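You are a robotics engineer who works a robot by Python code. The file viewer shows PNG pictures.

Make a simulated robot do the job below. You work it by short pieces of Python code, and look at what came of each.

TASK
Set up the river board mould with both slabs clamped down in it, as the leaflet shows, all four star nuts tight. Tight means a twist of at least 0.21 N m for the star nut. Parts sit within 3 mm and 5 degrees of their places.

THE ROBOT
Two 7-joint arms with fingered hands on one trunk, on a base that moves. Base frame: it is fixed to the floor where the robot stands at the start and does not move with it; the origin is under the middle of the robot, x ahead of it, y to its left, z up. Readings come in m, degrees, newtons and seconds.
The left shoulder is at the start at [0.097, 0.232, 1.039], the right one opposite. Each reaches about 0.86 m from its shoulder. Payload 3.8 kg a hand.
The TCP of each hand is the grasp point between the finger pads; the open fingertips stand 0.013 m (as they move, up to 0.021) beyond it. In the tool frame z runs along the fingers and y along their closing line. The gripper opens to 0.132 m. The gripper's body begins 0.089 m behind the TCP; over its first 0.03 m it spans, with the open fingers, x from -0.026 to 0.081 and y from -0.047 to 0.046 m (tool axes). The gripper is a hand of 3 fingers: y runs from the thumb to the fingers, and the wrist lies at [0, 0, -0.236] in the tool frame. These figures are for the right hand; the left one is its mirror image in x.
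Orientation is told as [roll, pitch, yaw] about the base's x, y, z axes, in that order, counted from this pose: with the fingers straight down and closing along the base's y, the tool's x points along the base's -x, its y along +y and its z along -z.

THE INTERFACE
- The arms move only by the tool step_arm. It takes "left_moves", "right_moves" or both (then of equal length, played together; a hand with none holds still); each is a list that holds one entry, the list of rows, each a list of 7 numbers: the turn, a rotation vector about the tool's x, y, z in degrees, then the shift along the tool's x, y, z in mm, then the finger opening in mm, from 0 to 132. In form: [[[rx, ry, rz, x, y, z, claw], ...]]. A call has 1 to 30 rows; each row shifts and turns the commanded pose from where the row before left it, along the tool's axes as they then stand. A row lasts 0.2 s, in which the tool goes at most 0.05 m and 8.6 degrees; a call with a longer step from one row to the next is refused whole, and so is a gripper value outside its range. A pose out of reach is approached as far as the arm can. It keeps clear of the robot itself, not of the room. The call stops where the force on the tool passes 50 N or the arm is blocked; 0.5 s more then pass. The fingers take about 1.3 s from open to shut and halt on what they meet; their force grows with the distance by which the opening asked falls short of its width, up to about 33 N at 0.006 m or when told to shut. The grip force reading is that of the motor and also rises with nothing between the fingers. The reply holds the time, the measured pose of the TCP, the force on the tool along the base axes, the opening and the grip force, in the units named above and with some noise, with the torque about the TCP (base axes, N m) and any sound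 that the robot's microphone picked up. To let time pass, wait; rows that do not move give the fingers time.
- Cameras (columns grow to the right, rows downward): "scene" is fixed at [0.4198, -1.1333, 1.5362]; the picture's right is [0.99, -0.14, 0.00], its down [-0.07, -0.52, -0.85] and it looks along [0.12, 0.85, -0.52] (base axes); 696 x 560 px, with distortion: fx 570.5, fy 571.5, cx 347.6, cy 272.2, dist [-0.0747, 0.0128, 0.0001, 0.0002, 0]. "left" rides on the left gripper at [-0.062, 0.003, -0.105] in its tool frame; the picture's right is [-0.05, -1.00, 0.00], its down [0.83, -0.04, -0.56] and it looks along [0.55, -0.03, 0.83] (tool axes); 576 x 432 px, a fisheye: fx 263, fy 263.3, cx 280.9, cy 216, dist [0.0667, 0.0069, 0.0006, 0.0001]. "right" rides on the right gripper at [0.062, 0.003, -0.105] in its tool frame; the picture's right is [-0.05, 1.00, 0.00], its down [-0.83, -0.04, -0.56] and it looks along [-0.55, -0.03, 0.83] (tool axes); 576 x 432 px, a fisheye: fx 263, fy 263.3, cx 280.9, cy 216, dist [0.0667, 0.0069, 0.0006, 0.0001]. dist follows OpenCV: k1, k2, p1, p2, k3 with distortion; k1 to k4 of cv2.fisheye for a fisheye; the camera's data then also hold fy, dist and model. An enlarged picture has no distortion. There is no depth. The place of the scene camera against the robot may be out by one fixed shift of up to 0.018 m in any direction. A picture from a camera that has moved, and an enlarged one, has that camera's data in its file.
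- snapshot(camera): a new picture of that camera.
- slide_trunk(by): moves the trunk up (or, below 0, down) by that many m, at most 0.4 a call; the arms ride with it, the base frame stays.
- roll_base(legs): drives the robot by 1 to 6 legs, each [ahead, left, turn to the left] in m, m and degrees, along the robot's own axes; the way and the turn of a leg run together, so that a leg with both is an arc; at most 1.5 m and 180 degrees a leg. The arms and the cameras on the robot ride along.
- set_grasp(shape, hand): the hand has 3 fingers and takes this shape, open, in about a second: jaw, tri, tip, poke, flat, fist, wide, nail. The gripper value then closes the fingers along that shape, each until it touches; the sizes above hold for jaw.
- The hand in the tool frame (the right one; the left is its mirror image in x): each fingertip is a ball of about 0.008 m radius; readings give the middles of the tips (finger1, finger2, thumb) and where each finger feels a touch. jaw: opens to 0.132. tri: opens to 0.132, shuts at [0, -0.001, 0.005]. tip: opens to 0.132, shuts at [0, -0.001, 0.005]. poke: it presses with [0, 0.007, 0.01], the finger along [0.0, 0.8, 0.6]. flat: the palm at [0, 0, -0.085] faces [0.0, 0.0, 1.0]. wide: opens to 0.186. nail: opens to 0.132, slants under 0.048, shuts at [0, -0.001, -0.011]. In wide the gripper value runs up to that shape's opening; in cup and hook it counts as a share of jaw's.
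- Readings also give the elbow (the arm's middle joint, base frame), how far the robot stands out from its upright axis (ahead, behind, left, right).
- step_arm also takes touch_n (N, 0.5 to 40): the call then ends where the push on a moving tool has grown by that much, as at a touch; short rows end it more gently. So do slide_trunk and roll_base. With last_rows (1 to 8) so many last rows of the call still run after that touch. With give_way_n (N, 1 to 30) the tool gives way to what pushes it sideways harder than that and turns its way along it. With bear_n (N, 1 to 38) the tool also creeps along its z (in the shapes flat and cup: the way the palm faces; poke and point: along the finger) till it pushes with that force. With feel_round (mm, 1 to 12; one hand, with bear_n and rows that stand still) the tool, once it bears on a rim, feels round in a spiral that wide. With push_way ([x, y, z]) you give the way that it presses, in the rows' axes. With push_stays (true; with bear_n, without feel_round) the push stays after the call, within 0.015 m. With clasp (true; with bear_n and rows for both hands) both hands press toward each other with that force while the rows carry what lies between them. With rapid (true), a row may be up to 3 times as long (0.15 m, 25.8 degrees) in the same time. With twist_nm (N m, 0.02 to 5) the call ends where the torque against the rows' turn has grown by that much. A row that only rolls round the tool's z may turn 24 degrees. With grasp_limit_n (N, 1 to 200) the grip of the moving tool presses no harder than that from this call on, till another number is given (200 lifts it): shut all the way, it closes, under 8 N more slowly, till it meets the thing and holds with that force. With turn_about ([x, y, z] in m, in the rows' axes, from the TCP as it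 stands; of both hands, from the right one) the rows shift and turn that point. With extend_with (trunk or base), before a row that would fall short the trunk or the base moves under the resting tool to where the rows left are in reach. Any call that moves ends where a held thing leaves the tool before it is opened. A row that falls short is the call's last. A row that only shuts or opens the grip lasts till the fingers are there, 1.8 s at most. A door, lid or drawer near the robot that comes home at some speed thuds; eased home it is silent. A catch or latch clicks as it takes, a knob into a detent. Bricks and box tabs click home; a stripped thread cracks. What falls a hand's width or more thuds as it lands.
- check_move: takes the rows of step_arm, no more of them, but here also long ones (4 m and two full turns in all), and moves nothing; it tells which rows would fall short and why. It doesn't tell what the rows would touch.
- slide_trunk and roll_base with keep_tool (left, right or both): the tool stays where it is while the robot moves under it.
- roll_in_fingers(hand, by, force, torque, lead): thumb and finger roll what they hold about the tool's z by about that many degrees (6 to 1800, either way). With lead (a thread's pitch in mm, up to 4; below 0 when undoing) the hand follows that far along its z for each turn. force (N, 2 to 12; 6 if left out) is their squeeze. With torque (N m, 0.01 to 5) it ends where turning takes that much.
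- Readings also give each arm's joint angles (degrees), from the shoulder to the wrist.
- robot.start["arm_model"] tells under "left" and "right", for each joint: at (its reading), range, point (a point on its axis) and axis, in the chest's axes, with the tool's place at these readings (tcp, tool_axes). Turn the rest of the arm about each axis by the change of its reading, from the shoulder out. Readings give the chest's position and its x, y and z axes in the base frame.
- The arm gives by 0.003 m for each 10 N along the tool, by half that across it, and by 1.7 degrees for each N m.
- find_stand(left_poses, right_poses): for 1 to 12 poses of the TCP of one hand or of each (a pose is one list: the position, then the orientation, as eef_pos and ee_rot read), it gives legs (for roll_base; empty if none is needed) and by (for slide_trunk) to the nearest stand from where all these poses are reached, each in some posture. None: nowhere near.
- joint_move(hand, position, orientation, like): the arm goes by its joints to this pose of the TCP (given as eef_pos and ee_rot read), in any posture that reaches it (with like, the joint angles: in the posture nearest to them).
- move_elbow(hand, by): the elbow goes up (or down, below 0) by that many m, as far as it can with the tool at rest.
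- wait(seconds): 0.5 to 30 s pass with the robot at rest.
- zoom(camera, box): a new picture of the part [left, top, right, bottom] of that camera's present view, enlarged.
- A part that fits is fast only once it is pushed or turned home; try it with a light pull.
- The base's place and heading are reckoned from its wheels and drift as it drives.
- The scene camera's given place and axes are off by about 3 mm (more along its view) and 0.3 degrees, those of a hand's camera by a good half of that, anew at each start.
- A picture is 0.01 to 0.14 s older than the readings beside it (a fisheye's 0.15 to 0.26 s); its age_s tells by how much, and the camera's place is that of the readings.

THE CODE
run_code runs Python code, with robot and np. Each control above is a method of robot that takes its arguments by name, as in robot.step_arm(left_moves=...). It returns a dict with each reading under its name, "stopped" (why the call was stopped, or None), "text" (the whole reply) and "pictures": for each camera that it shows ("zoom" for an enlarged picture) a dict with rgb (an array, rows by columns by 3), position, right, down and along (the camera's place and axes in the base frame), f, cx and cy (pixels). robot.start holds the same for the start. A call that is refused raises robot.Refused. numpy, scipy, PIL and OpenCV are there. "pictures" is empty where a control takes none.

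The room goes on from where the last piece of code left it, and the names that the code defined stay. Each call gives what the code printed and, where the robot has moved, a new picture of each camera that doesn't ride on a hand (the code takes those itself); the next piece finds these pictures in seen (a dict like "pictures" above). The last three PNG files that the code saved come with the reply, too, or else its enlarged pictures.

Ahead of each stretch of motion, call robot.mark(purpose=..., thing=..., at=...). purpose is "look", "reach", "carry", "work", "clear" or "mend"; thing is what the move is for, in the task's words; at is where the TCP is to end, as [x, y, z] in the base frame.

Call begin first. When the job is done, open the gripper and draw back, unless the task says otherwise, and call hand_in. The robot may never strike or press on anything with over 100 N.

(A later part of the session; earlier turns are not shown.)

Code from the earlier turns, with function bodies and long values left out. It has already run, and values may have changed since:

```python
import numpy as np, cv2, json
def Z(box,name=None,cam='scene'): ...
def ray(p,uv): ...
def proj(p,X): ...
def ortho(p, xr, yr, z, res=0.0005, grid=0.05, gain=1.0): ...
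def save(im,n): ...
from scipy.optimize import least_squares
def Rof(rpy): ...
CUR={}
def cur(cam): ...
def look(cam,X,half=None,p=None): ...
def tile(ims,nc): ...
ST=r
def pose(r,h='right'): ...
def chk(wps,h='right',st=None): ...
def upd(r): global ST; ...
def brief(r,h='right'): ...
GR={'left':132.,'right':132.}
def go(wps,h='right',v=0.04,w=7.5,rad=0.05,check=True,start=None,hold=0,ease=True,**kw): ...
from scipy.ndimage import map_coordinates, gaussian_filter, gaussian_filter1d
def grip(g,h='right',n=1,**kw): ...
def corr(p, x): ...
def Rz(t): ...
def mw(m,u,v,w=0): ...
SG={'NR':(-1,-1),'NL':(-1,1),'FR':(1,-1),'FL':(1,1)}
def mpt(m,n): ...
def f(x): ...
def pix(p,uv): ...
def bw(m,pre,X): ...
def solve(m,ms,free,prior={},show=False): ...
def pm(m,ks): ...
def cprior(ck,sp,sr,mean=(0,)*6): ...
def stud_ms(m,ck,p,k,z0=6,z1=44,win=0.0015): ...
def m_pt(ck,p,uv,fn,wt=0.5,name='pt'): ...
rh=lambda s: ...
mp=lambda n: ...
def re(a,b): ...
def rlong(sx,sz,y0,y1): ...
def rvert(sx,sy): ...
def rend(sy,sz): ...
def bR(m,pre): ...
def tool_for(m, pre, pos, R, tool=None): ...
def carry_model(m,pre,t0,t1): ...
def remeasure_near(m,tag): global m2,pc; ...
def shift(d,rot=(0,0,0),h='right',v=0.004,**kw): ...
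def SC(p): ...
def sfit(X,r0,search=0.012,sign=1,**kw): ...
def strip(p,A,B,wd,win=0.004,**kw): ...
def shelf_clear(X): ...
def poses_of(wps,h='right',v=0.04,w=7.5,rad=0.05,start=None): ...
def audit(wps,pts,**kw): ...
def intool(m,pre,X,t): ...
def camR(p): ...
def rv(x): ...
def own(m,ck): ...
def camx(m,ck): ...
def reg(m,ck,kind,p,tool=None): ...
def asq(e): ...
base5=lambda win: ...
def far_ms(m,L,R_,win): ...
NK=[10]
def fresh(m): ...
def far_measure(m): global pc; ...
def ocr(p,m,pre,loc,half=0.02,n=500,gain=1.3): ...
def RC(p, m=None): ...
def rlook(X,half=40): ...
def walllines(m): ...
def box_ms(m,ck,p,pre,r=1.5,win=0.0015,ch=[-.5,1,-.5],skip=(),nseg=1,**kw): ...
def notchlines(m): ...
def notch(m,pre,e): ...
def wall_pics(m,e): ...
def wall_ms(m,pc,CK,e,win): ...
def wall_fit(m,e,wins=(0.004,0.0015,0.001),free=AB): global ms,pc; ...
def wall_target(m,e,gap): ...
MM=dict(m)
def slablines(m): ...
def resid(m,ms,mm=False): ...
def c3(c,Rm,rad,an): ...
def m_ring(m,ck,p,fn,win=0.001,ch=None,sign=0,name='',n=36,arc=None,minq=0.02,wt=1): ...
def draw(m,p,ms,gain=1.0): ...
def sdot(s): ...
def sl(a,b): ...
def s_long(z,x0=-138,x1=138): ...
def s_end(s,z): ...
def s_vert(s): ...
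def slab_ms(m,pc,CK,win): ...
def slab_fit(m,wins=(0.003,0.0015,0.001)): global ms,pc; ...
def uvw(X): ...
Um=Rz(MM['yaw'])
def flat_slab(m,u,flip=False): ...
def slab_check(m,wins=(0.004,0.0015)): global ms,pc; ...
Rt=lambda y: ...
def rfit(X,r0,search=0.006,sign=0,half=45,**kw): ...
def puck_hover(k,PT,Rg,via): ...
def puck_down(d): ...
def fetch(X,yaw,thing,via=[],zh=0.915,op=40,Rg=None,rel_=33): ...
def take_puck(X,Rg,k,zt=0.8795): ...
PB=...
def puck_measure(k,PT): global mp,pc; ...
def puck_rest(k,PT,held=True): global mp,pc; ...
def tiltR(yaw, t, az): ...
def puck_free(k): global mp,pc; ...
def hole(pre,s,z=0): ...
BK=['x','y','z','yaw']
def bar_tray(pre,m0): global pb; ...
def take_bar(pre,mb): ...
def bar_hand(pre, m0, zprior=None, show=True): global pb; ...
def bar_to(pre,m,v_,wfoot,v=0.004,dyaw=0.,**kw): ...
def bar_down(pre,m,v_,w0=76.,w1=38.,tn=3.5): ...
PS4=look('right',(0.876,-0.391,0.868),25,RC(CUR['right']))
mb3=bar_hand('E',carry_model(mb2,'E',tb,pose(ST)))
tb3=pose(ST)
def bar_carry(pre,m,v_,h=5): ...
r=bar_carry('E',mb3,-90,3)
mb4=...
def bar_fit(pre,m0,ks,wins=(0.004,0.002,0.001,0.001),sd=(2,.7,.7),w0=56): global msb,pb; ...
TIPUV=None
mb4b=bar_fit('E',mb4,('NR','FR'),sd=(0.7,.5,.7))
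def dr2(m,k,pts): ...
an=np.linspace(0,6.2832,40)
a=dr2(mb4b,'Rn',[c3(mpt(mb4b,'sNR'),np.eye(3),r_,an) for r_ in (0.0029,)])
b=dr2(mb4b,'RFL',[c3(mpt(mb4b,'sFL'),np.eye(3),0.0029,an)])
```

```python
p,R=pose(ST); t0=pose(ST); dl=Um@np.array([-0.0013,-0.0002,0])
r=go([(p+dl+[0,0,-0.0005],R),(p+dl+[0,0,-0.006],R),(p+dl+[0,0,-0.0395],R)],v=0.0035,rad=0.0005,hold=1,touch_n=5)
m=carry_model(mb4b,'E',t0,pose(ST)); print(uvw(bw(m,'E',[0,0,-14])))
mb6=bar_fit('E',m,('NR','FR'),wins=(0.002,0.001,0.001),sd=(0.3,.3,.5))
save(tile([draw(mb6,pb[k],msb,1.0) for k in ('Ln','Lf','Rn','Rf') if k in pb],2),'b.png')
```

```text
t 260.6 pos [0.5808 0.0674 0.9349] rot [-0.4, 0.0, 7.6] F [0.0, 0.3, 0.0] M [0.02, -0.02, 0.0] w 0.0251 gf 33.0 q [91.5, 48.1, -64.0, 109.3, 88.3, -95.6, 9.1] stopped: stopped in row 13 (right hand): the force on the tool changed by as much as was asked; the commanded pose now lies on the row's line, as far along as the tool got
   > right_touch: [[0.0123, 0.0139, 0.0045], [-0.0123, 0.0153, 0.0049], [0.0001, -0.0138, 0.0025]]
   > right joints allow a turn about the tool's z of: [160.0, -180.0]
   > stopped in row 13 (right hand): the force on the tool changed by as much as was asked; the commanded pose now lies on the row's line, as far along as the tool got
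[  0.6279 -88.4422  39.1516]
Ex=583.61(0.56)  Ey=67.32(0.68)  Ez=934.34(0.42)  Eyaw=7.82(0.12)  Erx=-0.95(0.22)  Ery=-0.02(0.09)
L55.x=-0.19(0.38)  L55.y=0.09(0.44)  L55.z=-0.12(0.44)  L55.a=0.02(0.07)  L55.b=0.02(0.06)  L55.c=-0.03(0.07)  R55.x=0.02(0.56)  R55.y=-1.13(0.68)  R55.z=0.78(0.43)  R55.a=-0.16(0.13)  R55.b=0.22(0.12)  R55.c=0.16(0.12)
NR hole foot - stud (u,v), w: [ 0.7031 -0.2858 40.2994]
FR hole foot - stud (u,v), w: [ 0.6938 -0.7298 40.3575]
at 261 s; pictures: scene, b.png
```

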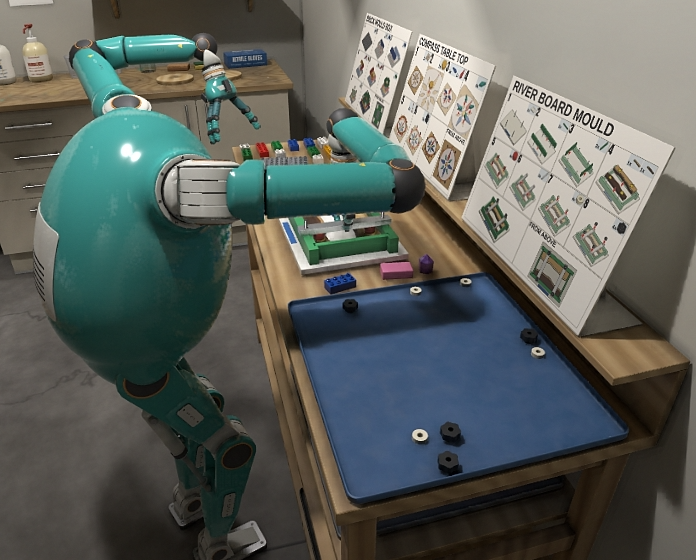

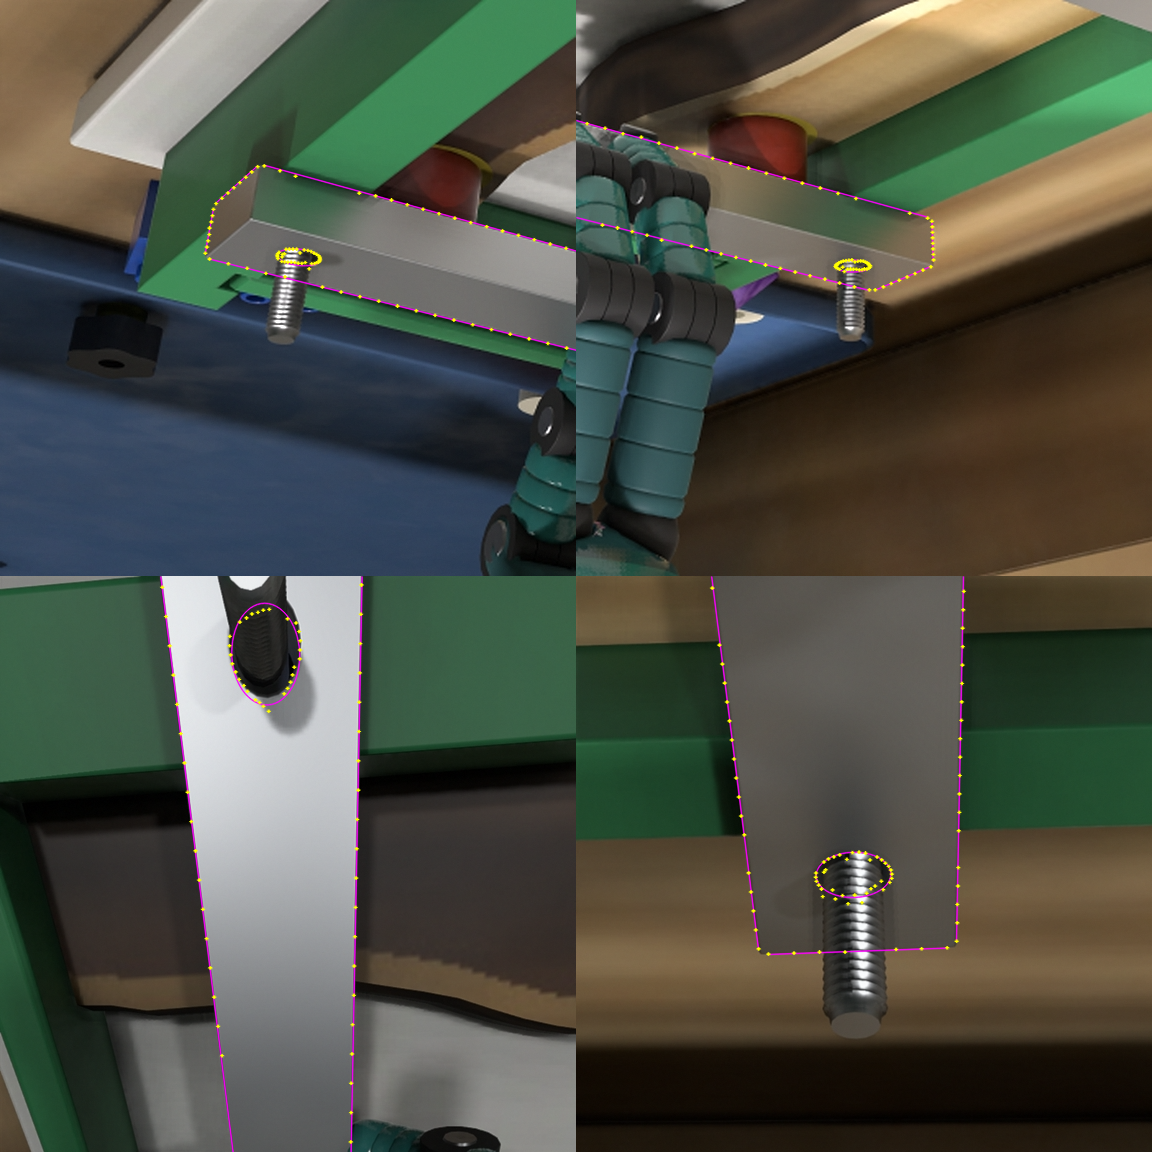

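```python
cur('scene'); cur('left')
ims=[]
for X in [(0.612,-0.553,0.868),(0.66,-0.552,0.872),(0.64,-0.608,0.872),(0.875,-0.392,0.868),(0.88,-0.34,0.872)]:
    ims.append(cv2.resize(np.clip(look('scene',X,16)['rgb']*1.6,0,255).astype(np.uint8),(576,464)))
ims.append(cv2.resize(np.clip(look('left',(0.554,-0.192,0.872),12)['rgb']*2.5,0,255).astype(np.uint8),(576,464)))
save(tile(ims,3),'a.png')
z=Z([470,140,660,320],None,'scene'); save(cv2.resize(z['rgb'],None,fx=1.6,fy=1.6,interpolation=cv2.INTER_CUBIC),'b.png')
save(tile([PS4['rgb'],PB['n3']['rgb'],PB['h1f']['rgb']],3),'c.png')
```

```text
at 261 s; pictures: a.png, b.png, c.png
```

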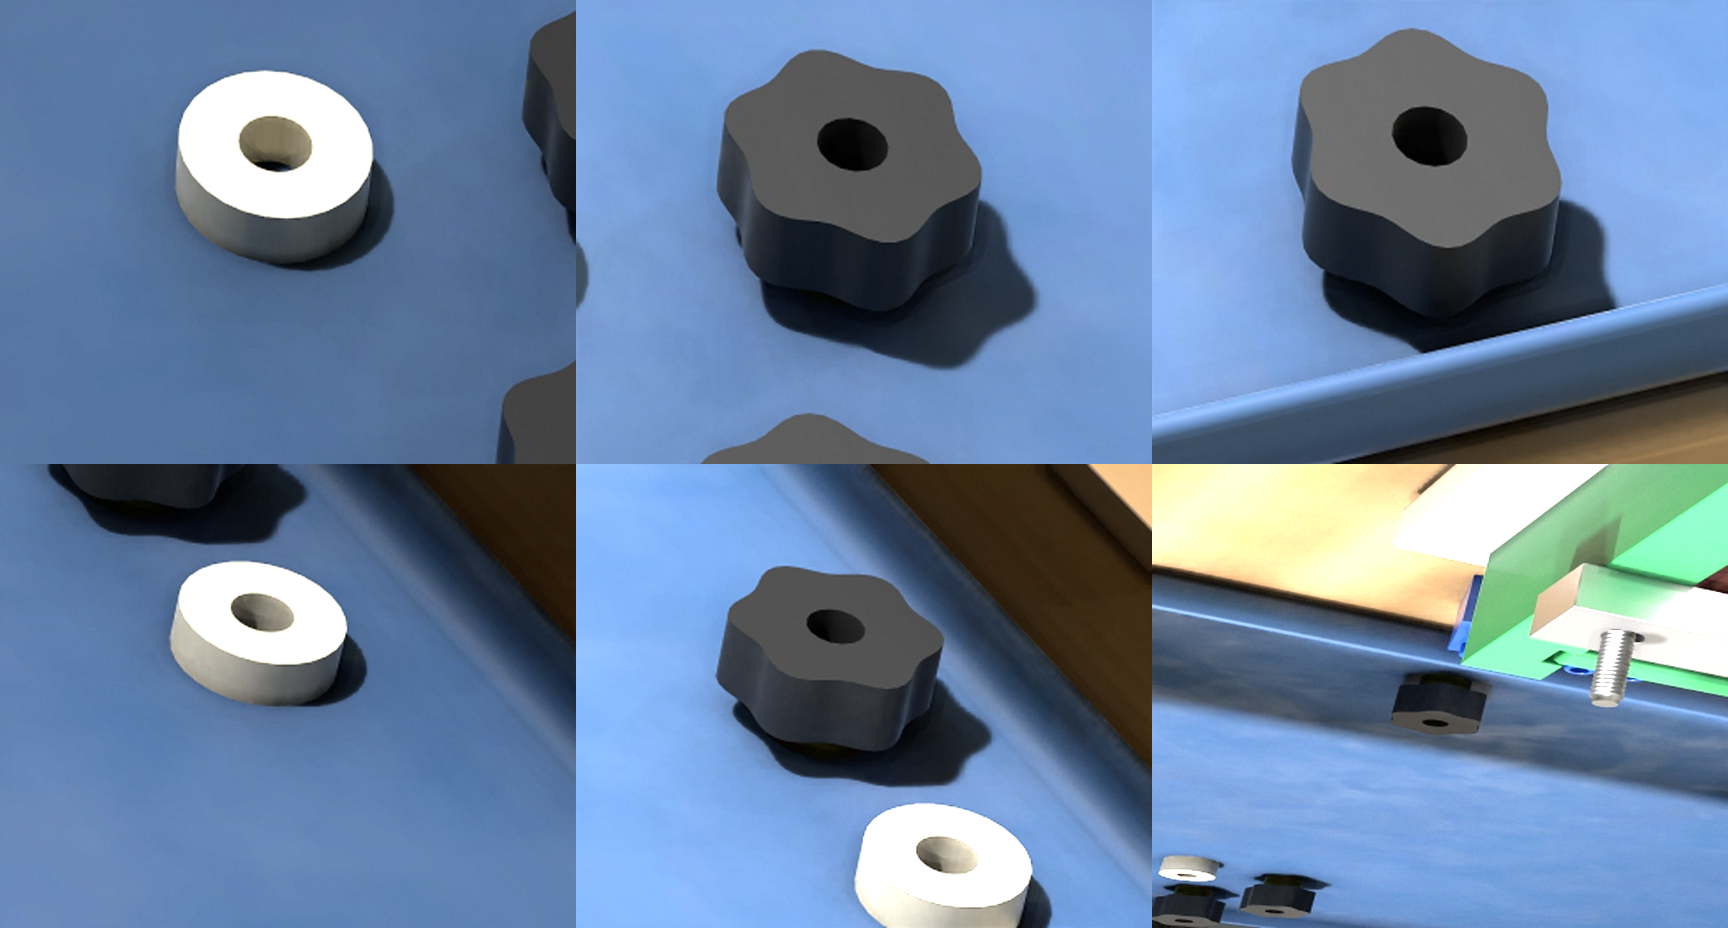

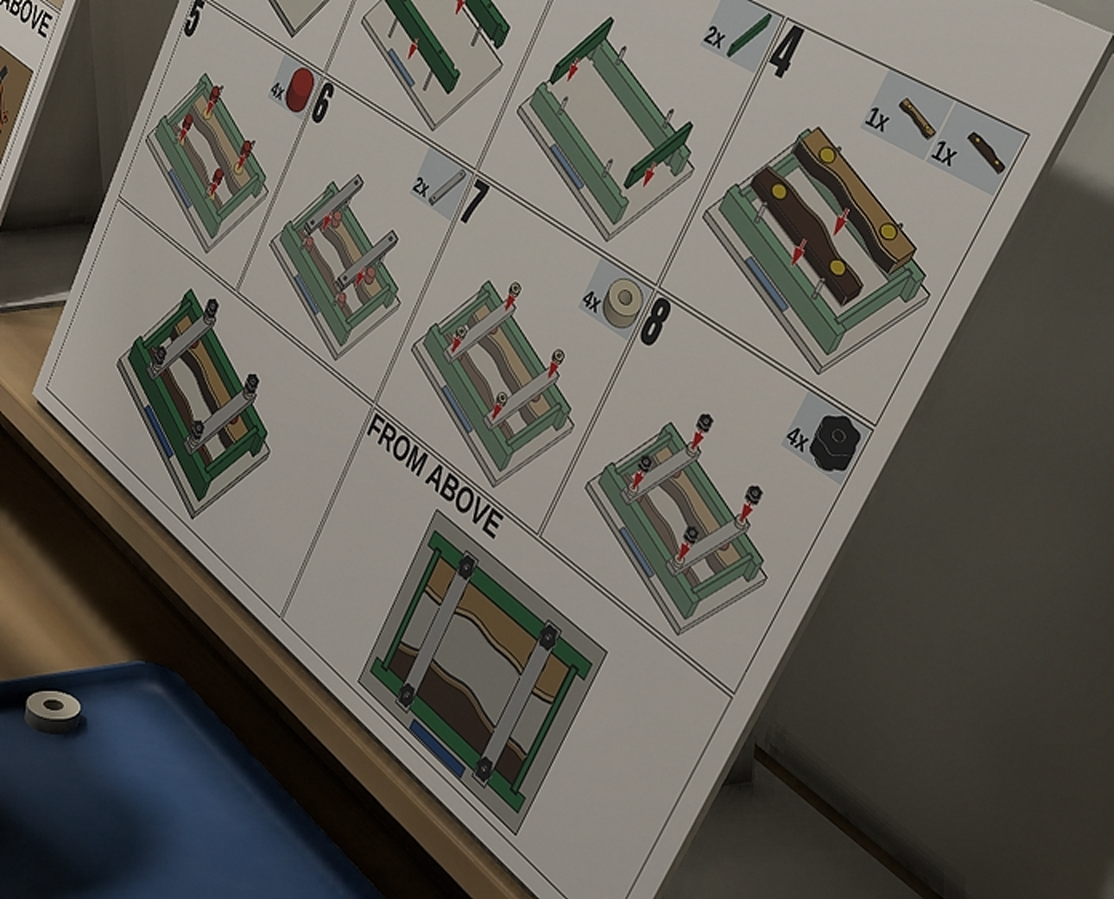

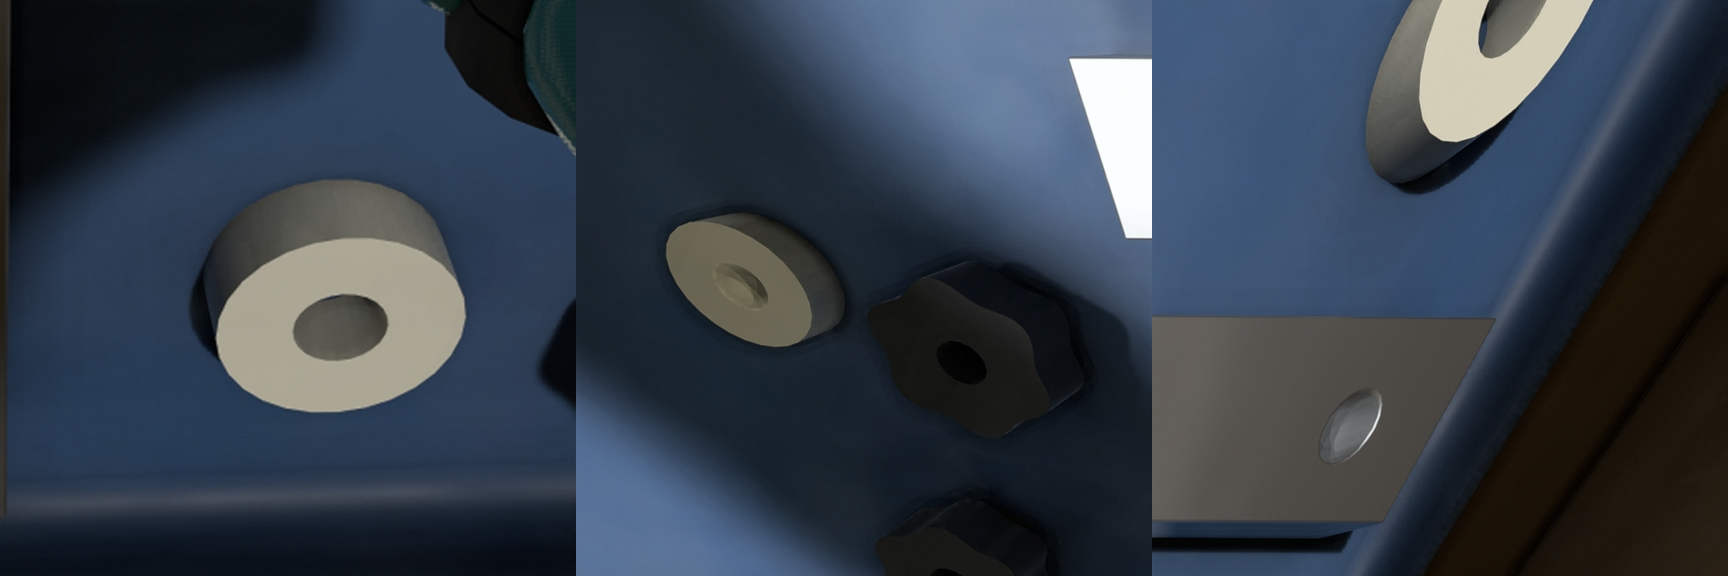

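```python
I3=np.eye(3)
def ringf(pre,rk,z=0): return lambda m:(bw(m,pre,[0,0,z(m) if callable(z) else z]),bR(m,pre),m[rk]/1000)
SP={}; ims=[]
for nm,X in dict(sp3=(0.610,-0.5595),sp4=(0.873,-0.3965),sp1=(0.7065,-0.150),sp2=(0.825,-0.132)).items():
    p=look('scene',(X[0],X[1],0.869),14); m=dict(MM); m.update(kx=X[0]*1000,ky=X[1]*1000,kz=871.5,kyaw=0.,krx=0.,kry=0.,ro=12.,ri=4.5,kH=8.)
    q=SC(p); g=p['rgb'].astype(float).mean(2); mask=(g>0.6*g.max()+0.4*np.median(g))&(p['rgb'][...,0]>p['rgb'][...,2]*0.95)
    yy,xx=np.nonzero(mask); d_=ray(q,np.array([[xx.mean(),yy.mean()]]))[0]; c0=q['position']+d_*(0.8715-q['position'][2])/d_[2]; m.update(kx=c0[0]*1000,ky=c0[1]*1000)
    az=np.degrees(np.arctan2(*(q['position']-c0)[[1,0]]))
    for win in (0.003,0.001,0.001):
        ms=m_ring(m,'S',p,ringf('k','ro'),win,None,-1,'o')+m_ring(m,'S',p,ringf('k','ri'),min(win,0.002),None,1,'i')
        if win<0.002: ms+=m_ring(m,'S',p,ringf('k','ro',lambda m:-m['kH']),0.0015,[1,0,-1],-1,'b',arc=(az-60,az+60),minq=0.01)
        m=solve(m,ms,['kx','ky','ro','ri'],{'kH':(8,2)})
    pm(m,['kx','ky','ro','ri','kH']); SP[nm]=bw(m,'k',[0,0,0]); ims.append(cv2.resize(draw(m,p,ms,1.0),(480,386)))
save(tile(ims,4),'a.png')
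def star(m,z=0,n=120):
    a=np.linspace(0,2*np.pi,n); r=m['nR']+m['nA']*np.cos(6*a); return bw(m,'n',np.c_[r*np.cos(a),r*np.sin(a),np.full(n,z)])
def fit_star(q,c0,z,thr=None):
    # outline of the nut's top face in the plane z
    a=np.radians(np.arange(0,360,3.)); rr=np.arange(0.0105,0.020,0.0001)
    c=np.array([c0[0],c0[1],z])
    for it in range(3):
        P=c+np.stack([np.cos(a)[:,None]*rr,np.sin(a)[:,None]*rr,0*a[:,None]*rr],-1); v=np.log(pix(q,proj(q,P.reshape(-1,3)).reshape(len(a),len(rr),2))+15)
        g=np.linalg.norm(np.gradient(gaussian_filter1d(v,1.5,axis=1),axis=1),axis=2); 
        k=np.array([np.argmax(x>0.45*x.max()) for x in g]); k=np.array([kk+np.argmax(g[i,kk:kk+5]) for i,kk in enumerate(k)]); r=rr[k]
        f=lambda x:(r-(x[0]+x[1]*np.cos(a)+x[2]*np.sin(a)+x[3]*np.cos(6*a)+x[4]*np.sin(6*a)))*1000
        s=least_squares(f,[0.015,0,0,0,0],loss='cauchy',f_scale=0.2,x_scale=0.001); x=s.x; c=c+[x[1],x[2],0]
    return c,x[0]*1000,np.hypot(x[3],x[4])*1000,np.degrees(np.arctan2(x[4],x[3]))/6,np.median(abs(f(x)))
NT={}; ims=[]
for nm,X in dict(n1=(0.5565,-0.192),n2=(0.880,-0.3415),n3=(0.659,-0.5535),n4=(0.639,-0.6095)).items():
    q=SC(look('scene',(X[0],X[1],0.875),16)); c,R_,A_,ph,e=fit_star(q,X,0.8815); print(nm,c,R_,A_,ph,e); NT[nm]=(c,ph)
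    m=dict(nx=c[0]*1000,ny=c[1]*1000,nz=881.5,nyaw=ph,nrx=0,nry=0,nR=R_,nA=A_); im=np.clip(q['rgb']*1.8,0,255).astype(np.uint8)
    for X_ in (star(m),star(m,-12),c3(c-[0,0,0.018],I3,0.010,an),c3(c,I3,0.0043,an)): cv2.polylines(im,[np.round(proj(q,X_)*16).astype(np.int32)],False,(255,0,255),1,cv2.LINE_AA,4)
    ims.append(cv2.resize(im,(480,386)))
save(tile(ims,4),'b.png')
```

```text
kx=612.81(0.06)  ky=-549.48(0.08)  ro=12.02(0.07)  ri=4.50(0.07)  kH=8.03(0.18)
kx=880.46(0.09)  ky=-385.27(0.10)  ro=12.06(0.09)  ri=4.49(0.09)  kH=7.99(0.16)
kx=706.48(0.08)  ky=-149.01(0.12)  ro=12.06(0.10)  ri=4.46(0.10)  kH=7.93(0.15)
kx=824.11(0.09)  ky=-131.51(0.12)  ro=12.08(0.10)  ri=4.47(0.11)  kH=7.96(0.15)
n1 [ 0.5571 -0.1931  0.8815] 14.77595651156068 1.169028022144964 -6.377238510634382 0.047276503671541716
n2 [ 0.8801 -0.3423  0.8815] 14.799642069226723 1.1587165230056784 -19.421750918659875 0.03961056916300821
n3 [ 0.6595 -0.5542  0.8815] 14.810953711817778 1.1454102161543882 -28.275089663736455 0.02940772652817482
n4 [ 0.6392 -0.61    0.8815] 14.81092118636458 1.1569225386880302 20.29654985425922 0.02925527302372749
at 261 s; pictures: a.png, b.png
```

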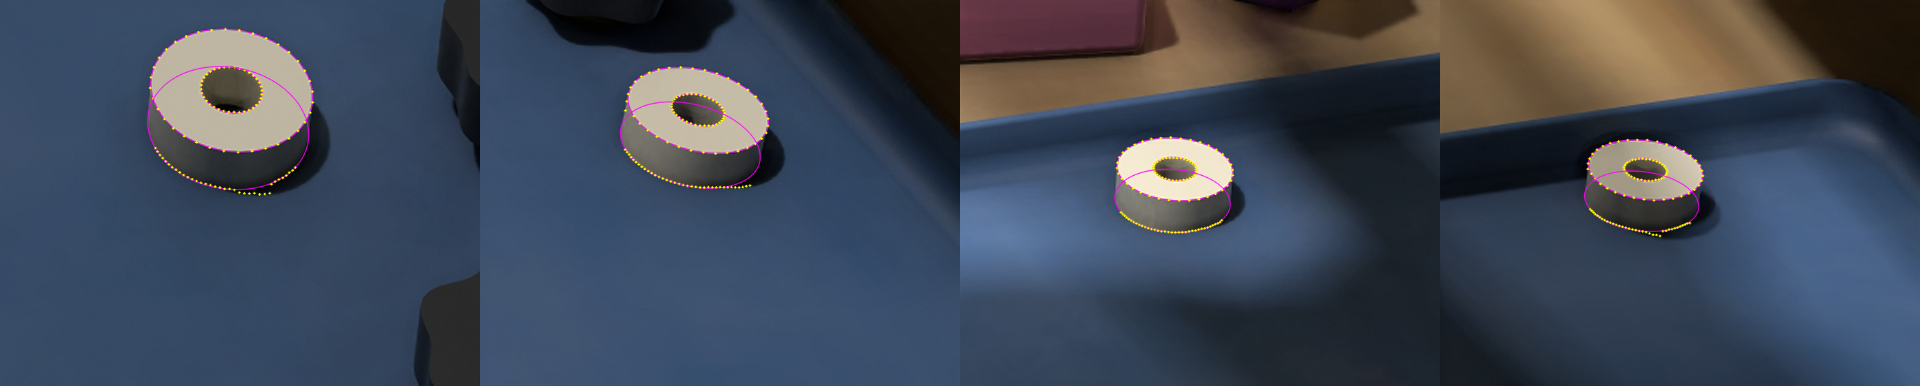

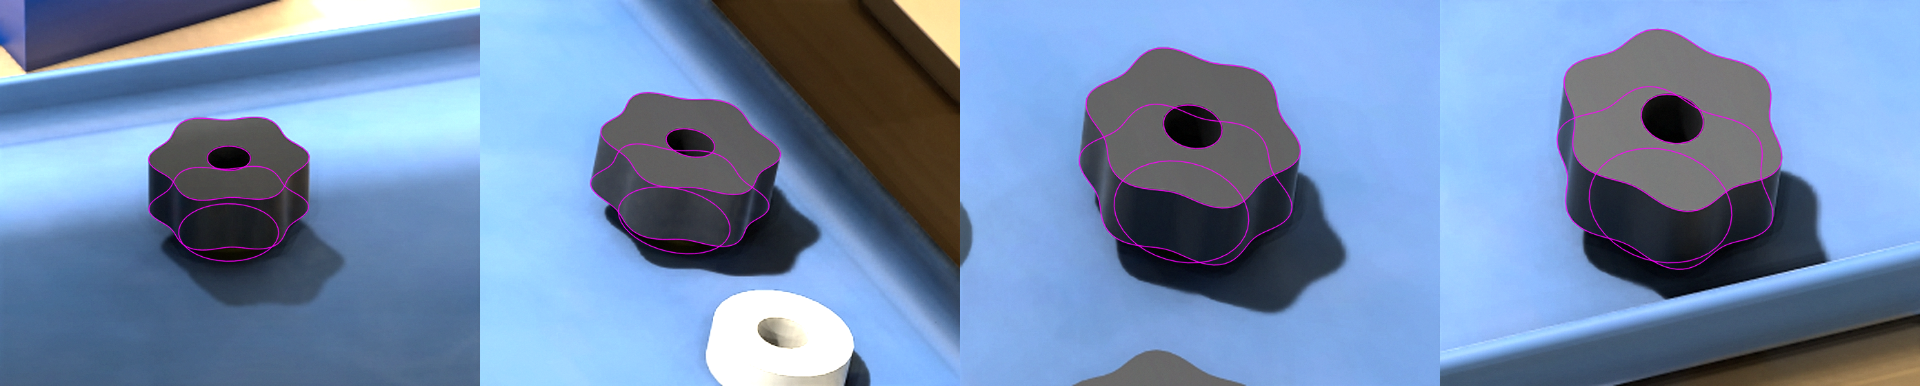

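```python
BODY=[(x,y,z) for x in(-0.043,0.03) for y in(-0.047,0.047) for z in(-0.10,-0.12,-0.14)]+[(0.081,y,z) for y in(-0.025,0.025) for z in(-0.089,-0.11,-0.135)]+[(0.047*np.cos(t),0.047*np.sin(t),z) for t in np.linspace(0,6.28,12) for z in(-0.16,-0.2,-0.24)]
FIN=lambda yt,zt:[(x,s*y,z) for x in(-0.028,0.028) for s in(-1,1) for y,z in((yt,zt),(yt,zt-0.035),((yt+0.047)/2+0.008,-0.07),(0.047,-0.095))]
F1=np.array([0.012,0.101,-0.004])
Rg=Rof([0,0,-55]); p,R=pose(ST)
h2=SP['sp2']-Rg@F1; print(h2)
wps=[((p[0],p[1],0.988),R,38),((0.68,-0.13,0.975),Rof([0,0,-35]),110),(np.r_[h2[:2],0.905],Rg,132)]
def clr(wps,pts,**kw): 
    return [round(float(shelf_clear(p+np.array(pts)@R.T).min()),3) for p,R in poses_of(wps,**kw)]
print(clr(wps,BODY+FIN(0.084,0.01)))
for nm,X,yw in (('sp2',SP['sp2'],-55),('n2',NT['n2'][0],-83.3),('sp4',SP['sp4'],-83.3)):
    Rg_=Rof([0,0,yw]); h=X-Rg_@F1
    print(nm,h,[round(float(shelf_clear(h+[0,0,dz]+np.array(BODY+FIN(0.111,-0.008))@Rg_.T).min()),3) for dz in(0,0.01,0.02,0.035)],chk([((p[0],p[1],0.988),R),((0.7,-0.2,0.97),Rg_),(h,Rg_)])[:60])
cur('scene'); pz=SC(Z([380,250,600,400],None,'scene'))
save(ortho(pz,(0.60,0.95),(-0.45,-0.06),0.8715,res=0.0004,grid=0.05,gain=1.5),'b.png')
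```

```text
[ 0.7483 -0.1993  0.8675]
[0.171, 0.172, 0.156, 0.134, 0.112, 0.092, 0.072, 0.052, 0.033, 0.017, 0.005, 0.01]
sp2 [ 0.7483 -0.1993  0.8675] [0.01, 0.01, 0.01, 0.01] every row is in reach
right fingertips at the last pose, as 
n2 [ 0.7811 -0.366   0.8775] [0.012, 0.012, 0.012, 0.006] every row is in reach
right fingertips at the last pose, as 
sp4 [ 0.7816 -0.409   0.8675] [0.016, 0.016, 0.016, 0.015] every row is in reach
right fingertips at the last pose, as
at 261 s; pictures: scene, b.png
```

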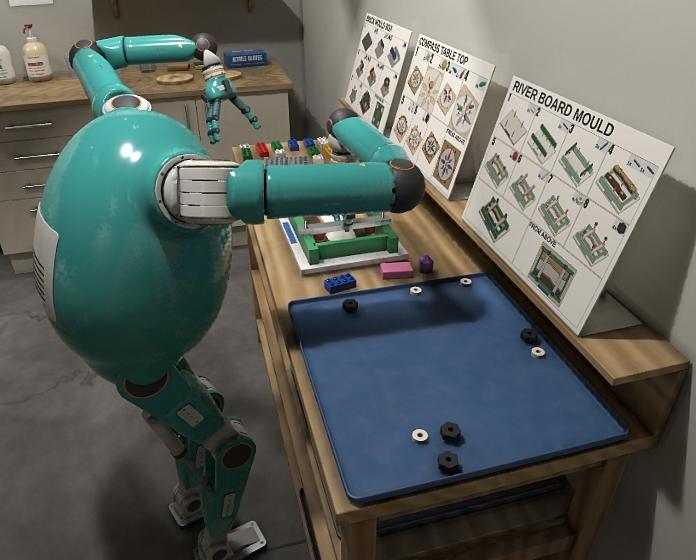

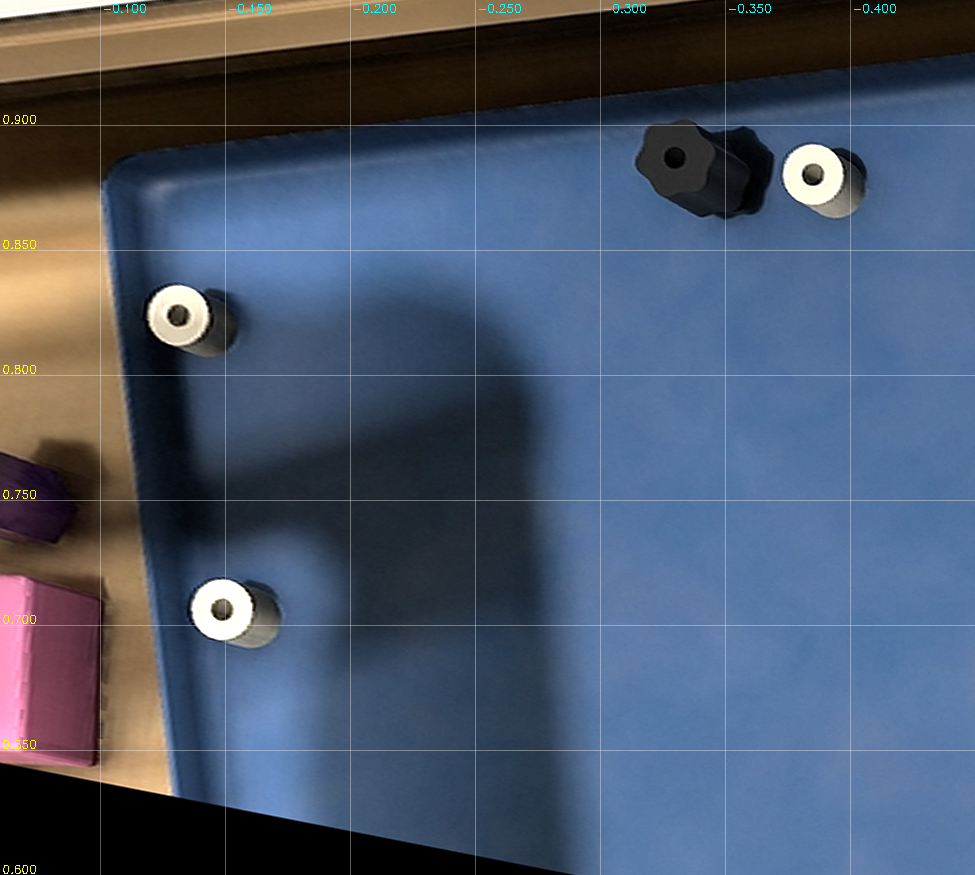

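```python
Rg=Rof([0,0,-66]); p,R=pose(ST); h2=SP['sp2']-Rg@F1
robot.mark(purpose='clear',thing='steel bar',at=[float(p[0]),float(p[1]),0.98]); grip(38); p,R=pose(ST)
robot.mark(purpose='reach',thing='white spacer',at=[float(x) for x in h2])
wps=[((p[0],p[1],0.988),R,38),((0.67,-0.12,0.975),Rof([0,0,-40]),110),(np.r_[h2[:2]-[0.012,0.004],0.902],Rg,132)]
print(clr(wps,BODY+FIN(0.084,0.01)))
r=go(wps,v=0.045,rad=[0.02,0.06],hold=0)
if r:
    r=upd(robot.set_grasp(shape='wide',hand='right')); brief(r,'right'); print(r['right_fingertips']); GR['right']=186
    cur('right'); save(CUR['right']['rgb'],'a.png')
```

```text
t 261.8 pos [0.5808 0.0674 0.9348] rot [-0.5, 0.1, 7.6] F [-0.1, 0.5, -1.0] M [0.01, -0.01, 0.0] w 0.038 gf 0.1 q [91.6, 48.1, -64.1, 109.3, 88.3, -95.6, 9.1] stopped: None
   > right joints allow a turn about the tool's z of: [160.0, -180.0]
   tips [[0.0117, 0.0257, 0.0052], [-0.0122, 0.0261, 0.0048], [-0.0004, -0.0279, 0.0042]]
[0.171, 0.172, 0.159, 0.138, 0.119, 0.101, 0.084, 0.067, 0.051, 0.04, 0.03, 0.022, 0.022]
t 264.8 pos [ 0.7264 -0.1882  0.9016] rot [0.2, 0.2, -65.8] F [-0.9, -0.3, -0.5] M [-0.03, 0.0, -0.02] w 0.1323 gf 0.0 q [69.6, 87.4, -57.8, 106.9, 92.1, -81.9, 39.5] stopped: None
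   > right joints allow a turn about the tool's z of: [130.0, -210.0]
t 265.7 pos [ 0.7261 -0.1881  0.9021] rot [0.3, 0.2, -65.7] F [-0.4, 0.7, -0.3] M [0.01, 0.02, 0.03] w 0.1861 gf 0.1 q [69.7, 87.4, -57.8, 107.1, 92.1, -81.9, 39.5] stopped: None
[[0.012, 0.1026, -0.0117], [-0.0119, 0.1017, -0.0117], [0.0002, -0.1017, -0.016]]
at 266 s; pictures: scene, a.png
```

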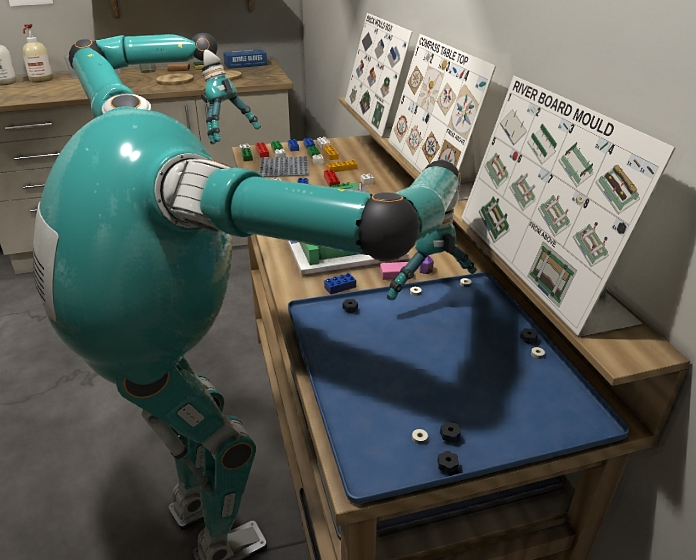

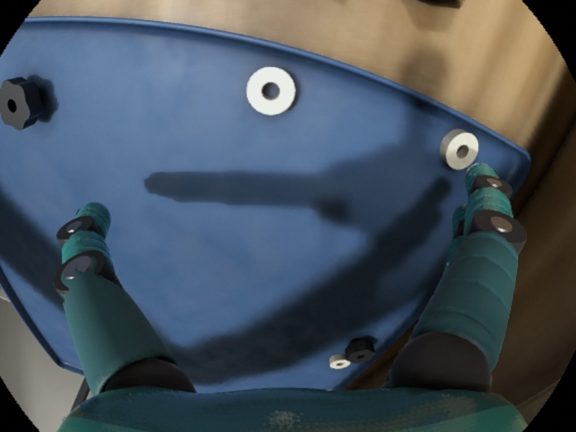

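```python
def sp_tray(X,z=None,half=30,zsd=1.5,show='a.png'):
    # spacer on the tray, in the right camera's frame (size gives the height)
    m=dict(MM); NK[0]+=1; R_='R%d'%NK[0]; reg(m,R_,'right',cur('right')); rc_=RC(CUR['right']); z=z or X[2]
    p=look('right',X,half,rc_); q=corr(p,camx(m,R_)); m.update(kx=X[0]*1000,ky=X[1]*1000,kz=z*1000,kyaw=0.,krx=0.,kry=0.,ro=12.,ri=4.5,kH=8.)
    for win in (0.007,0.003,0.001,0.001):
        ms=m_ring(m,R_,p,ringf('k','ro'),win,None,-1,'o')
        if win<0.004: ms+=m_ring(m,R_,p,ringf('k','ri'),min(win,0.002),None,0,'i')
        m=solve(m,ms,['kx','ky'],{'kz':(z*1000,zsd if win<0.002 else 0.1)})
    pm(m,['kx','ky','kz'])
    if show: save(tile([draw(m,p,ms,1.0),CUR['right']['rgb']],2),show)
    return bw(m,'k',[0,0,0])
c1=sp_tray(SP['sp1'],show=None); c2=sp_tray(SP['sp2'])
F1=np.array([0.012,0.102,-0.002])
assert np.linalg.norm(c2-SP['sp2'])<0.008
g=c2-Rg@F1
r=go([(g+[0,0,0.010],Rg),(g+[0,0,-0.005],Rg)],v=0.008,rad=0.005,touch_n=1.5)
cur('right'); save(tile([look('right',c2,40,RC(CUR['right']))['rgb'],look('scene',c2,25)['rgb']],2),'b.png')
```

```text
kx=705.19(0.04)  ky=-149.04(0.06)  kz=871.16(0.42)
kx=822.70(0.47)  ky=-131.89(0.05)  kz=871.46(0.53)
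t 267.8 pos [ 0.7346 -0.1849  0.8656] rot [0.0, -0.3, -66.3] F [0.1, 0.7, 0.0] M [0.03, -0.07, 0.02] w 0.1861 gf 0.0 q [69.2, 84.3, -61.5, 104.2, 89.1, -78.6, 39.7] stopped: None
   > right_touch: [[0.0098, 0.1056, -0.007], -, -]
   > right joints allow a turn about the tool's z of: [130.0, -210.0]
at 268 s; pictures: scene, a.png, b.png
```

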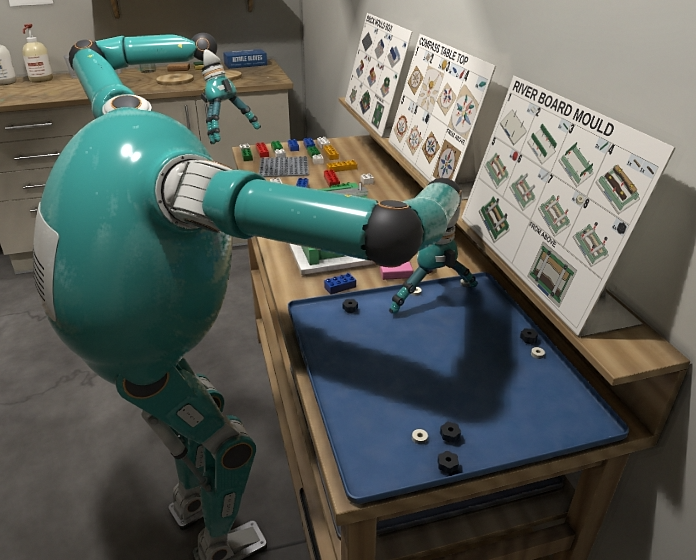

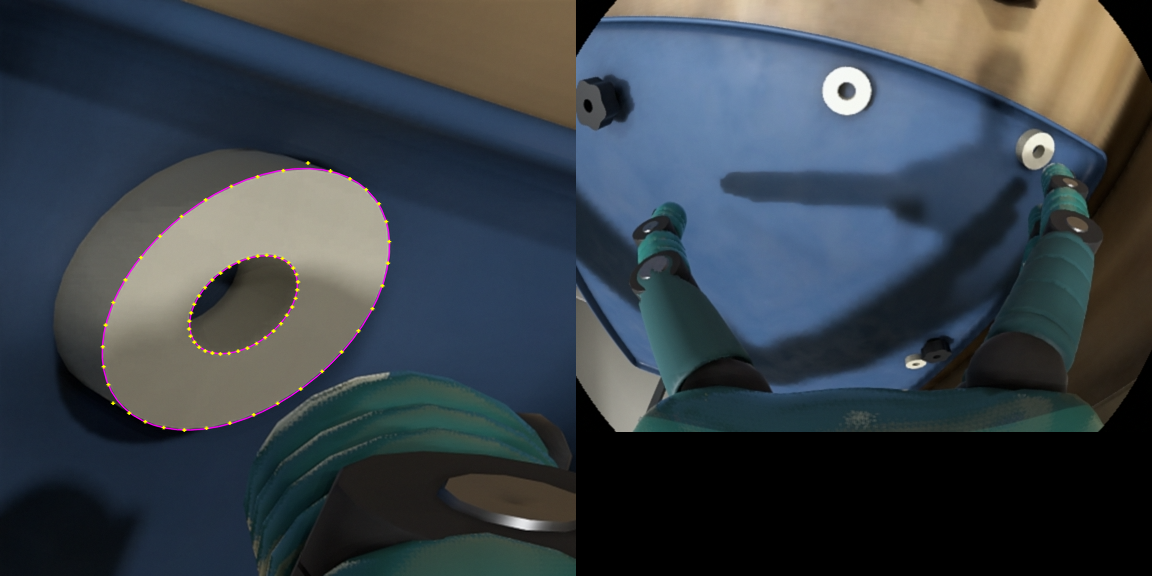

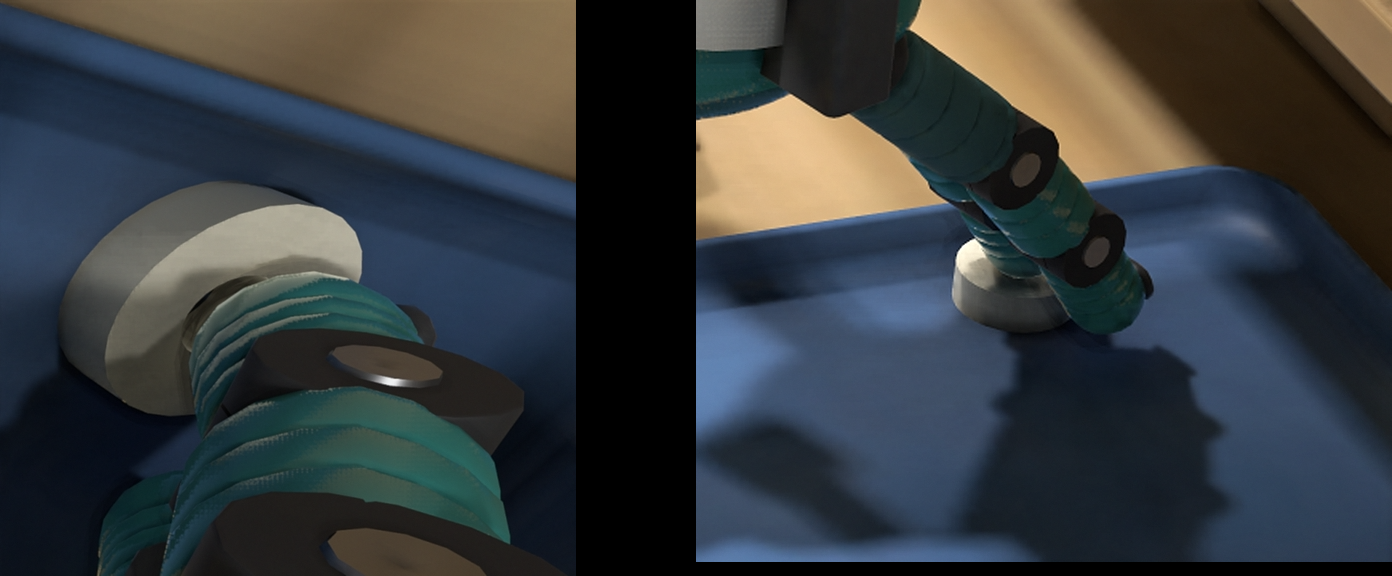

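```python
p,R=pose(ST); dv=np.array([-0.069,-0.066,0])
robot.mark(purpose='work',thing='white spacer',at=[float(x) for x in p+dv])
r=go([(p+[0,0,-0.002],R),(p+dv+[0,0,-0.002],R)],v=0.012,rad=0.002,hold=1)
cur('right'); X=c2+dv
save(tile([look('right',X,40,RC(CUR['right']))['rgb'],look('scene',X,40)['rgb']],2),'b.png')
```

```text
t 270.0 pos [ 0.6675 -0.2515  0.8637] rot [0.3, -0.3, -66.0] F [0.2, 0.9, 0.9] M [0.08, -0.1, 0.02] w 0.1861 gf 0.1 q [59.7, 101.1, -61.0, 120.9, 90.8, -68.1, 40.7] stopped: None
   > right_touch: [[0.0109, 0.1026, -0.0073], -, -]
   > right joints allow a turn about the tool's z of: [130.0, -210.0]
at 270 s; pictures: scene, b.png
```

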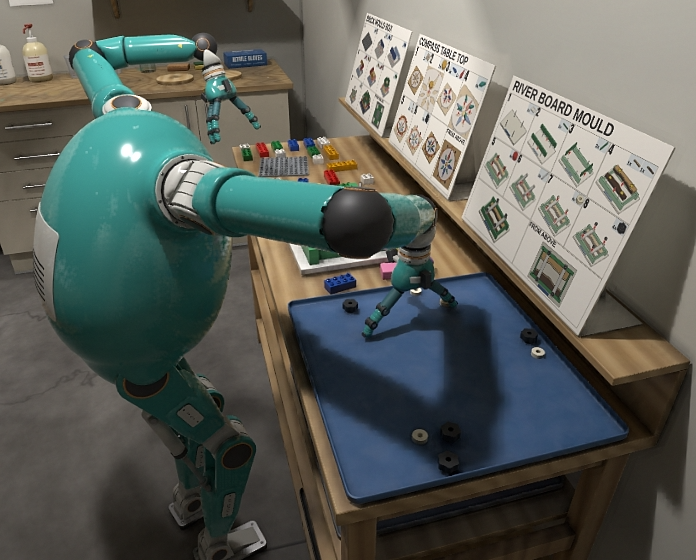

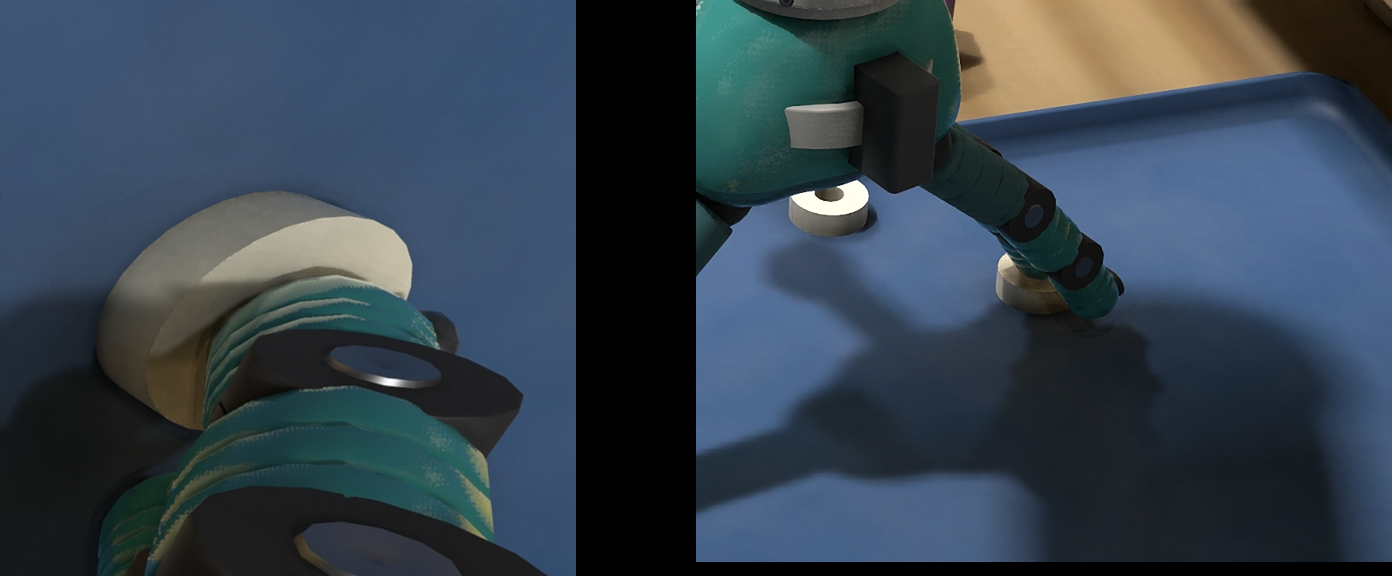

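```python
SP['sp2']=c2+dv; SP['sp1']=c1
F1=np.array([0.012,0.102,-0.006]); Rg=Rof([0,0,-83.3]); p,R=pose(ST)
h=NT['n2'][0]+[-0.0025,0,0]-Rg@F1
robot.mark(purpose='reach',thing='star nut',at=[float(x) for x in h])
wps=[(p+[0,-0.003,0.022],R),(h+[-0.05,0.01,0.014],Rg),(h+[-0.012,-0.0015,0.012],Rg)]
print(clr(wps,BODY+FIN(0.111,-0.008)))
r=go(wps,v=0.03,rad=[0.015,0.03],hold=2)
def nut_tray(X,half=35,show='a.png',gain=2.0):
    cur('right'); q=rlook(X,half); c,R_,A_,ph,e=fit_star(q,X,X[2]); print('nut',c,'R %.2f A %.2f ph %.1f e %.2f'%(R_,A_,ph,e))
    m=dict(nx=c[0]*1000,ny=c[1]*1000,nz=c[2]*1000,nyaw=ph,nrx=0,nry=0,nR=R_,nA=A_); im=np.clip(q['rgb']*gain,0,255).astype(np.uint8)
    for X_ in (star(m),c3(c,I3,0.0043,an)): cv2.polylines(im,[np.round(proj(q,X_)*16).astype(np.int32)],False,(255,0,255),1,cv2.LINE_AA,4)
    if show: save(tile([im,CUR['right']['rgb']],2),show)
    return c,ph,R_,e
c4=sp_tray(SP['sp4'],show='b.png'); cn,ph,R_,e=nut_tray(NT['n2'][0]+(c4-SP['sp4']))
```

```text
[0.078, 0.064, 0.048, 0.034, 0.03, 0.027]
t 272.4 pos [ 0.7627 -0.3656  0.8875] rot [-0.5, -0.1, -83.4] F [0.6, 0.5, 0.4] M [-0.01, -0.01, -0.01] w 0.1861 gf 0.0 q [57.6, 103.2, -60.3, 93.0, 103.4, -70.8, 25.8] stopped: None
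   > right joints allow a turn about the tool's z of: [140.0, -190.0]
kx=877.81(0.55)  ky=-386.68(0.39)  kz=871.95(0.57)
nut [ 0.8777 -0.3451  0.882 ] R 14.84 A 1.16 ph -18.9 e 0.76
at 272 s; pictures: scene, b.png, a.png
```

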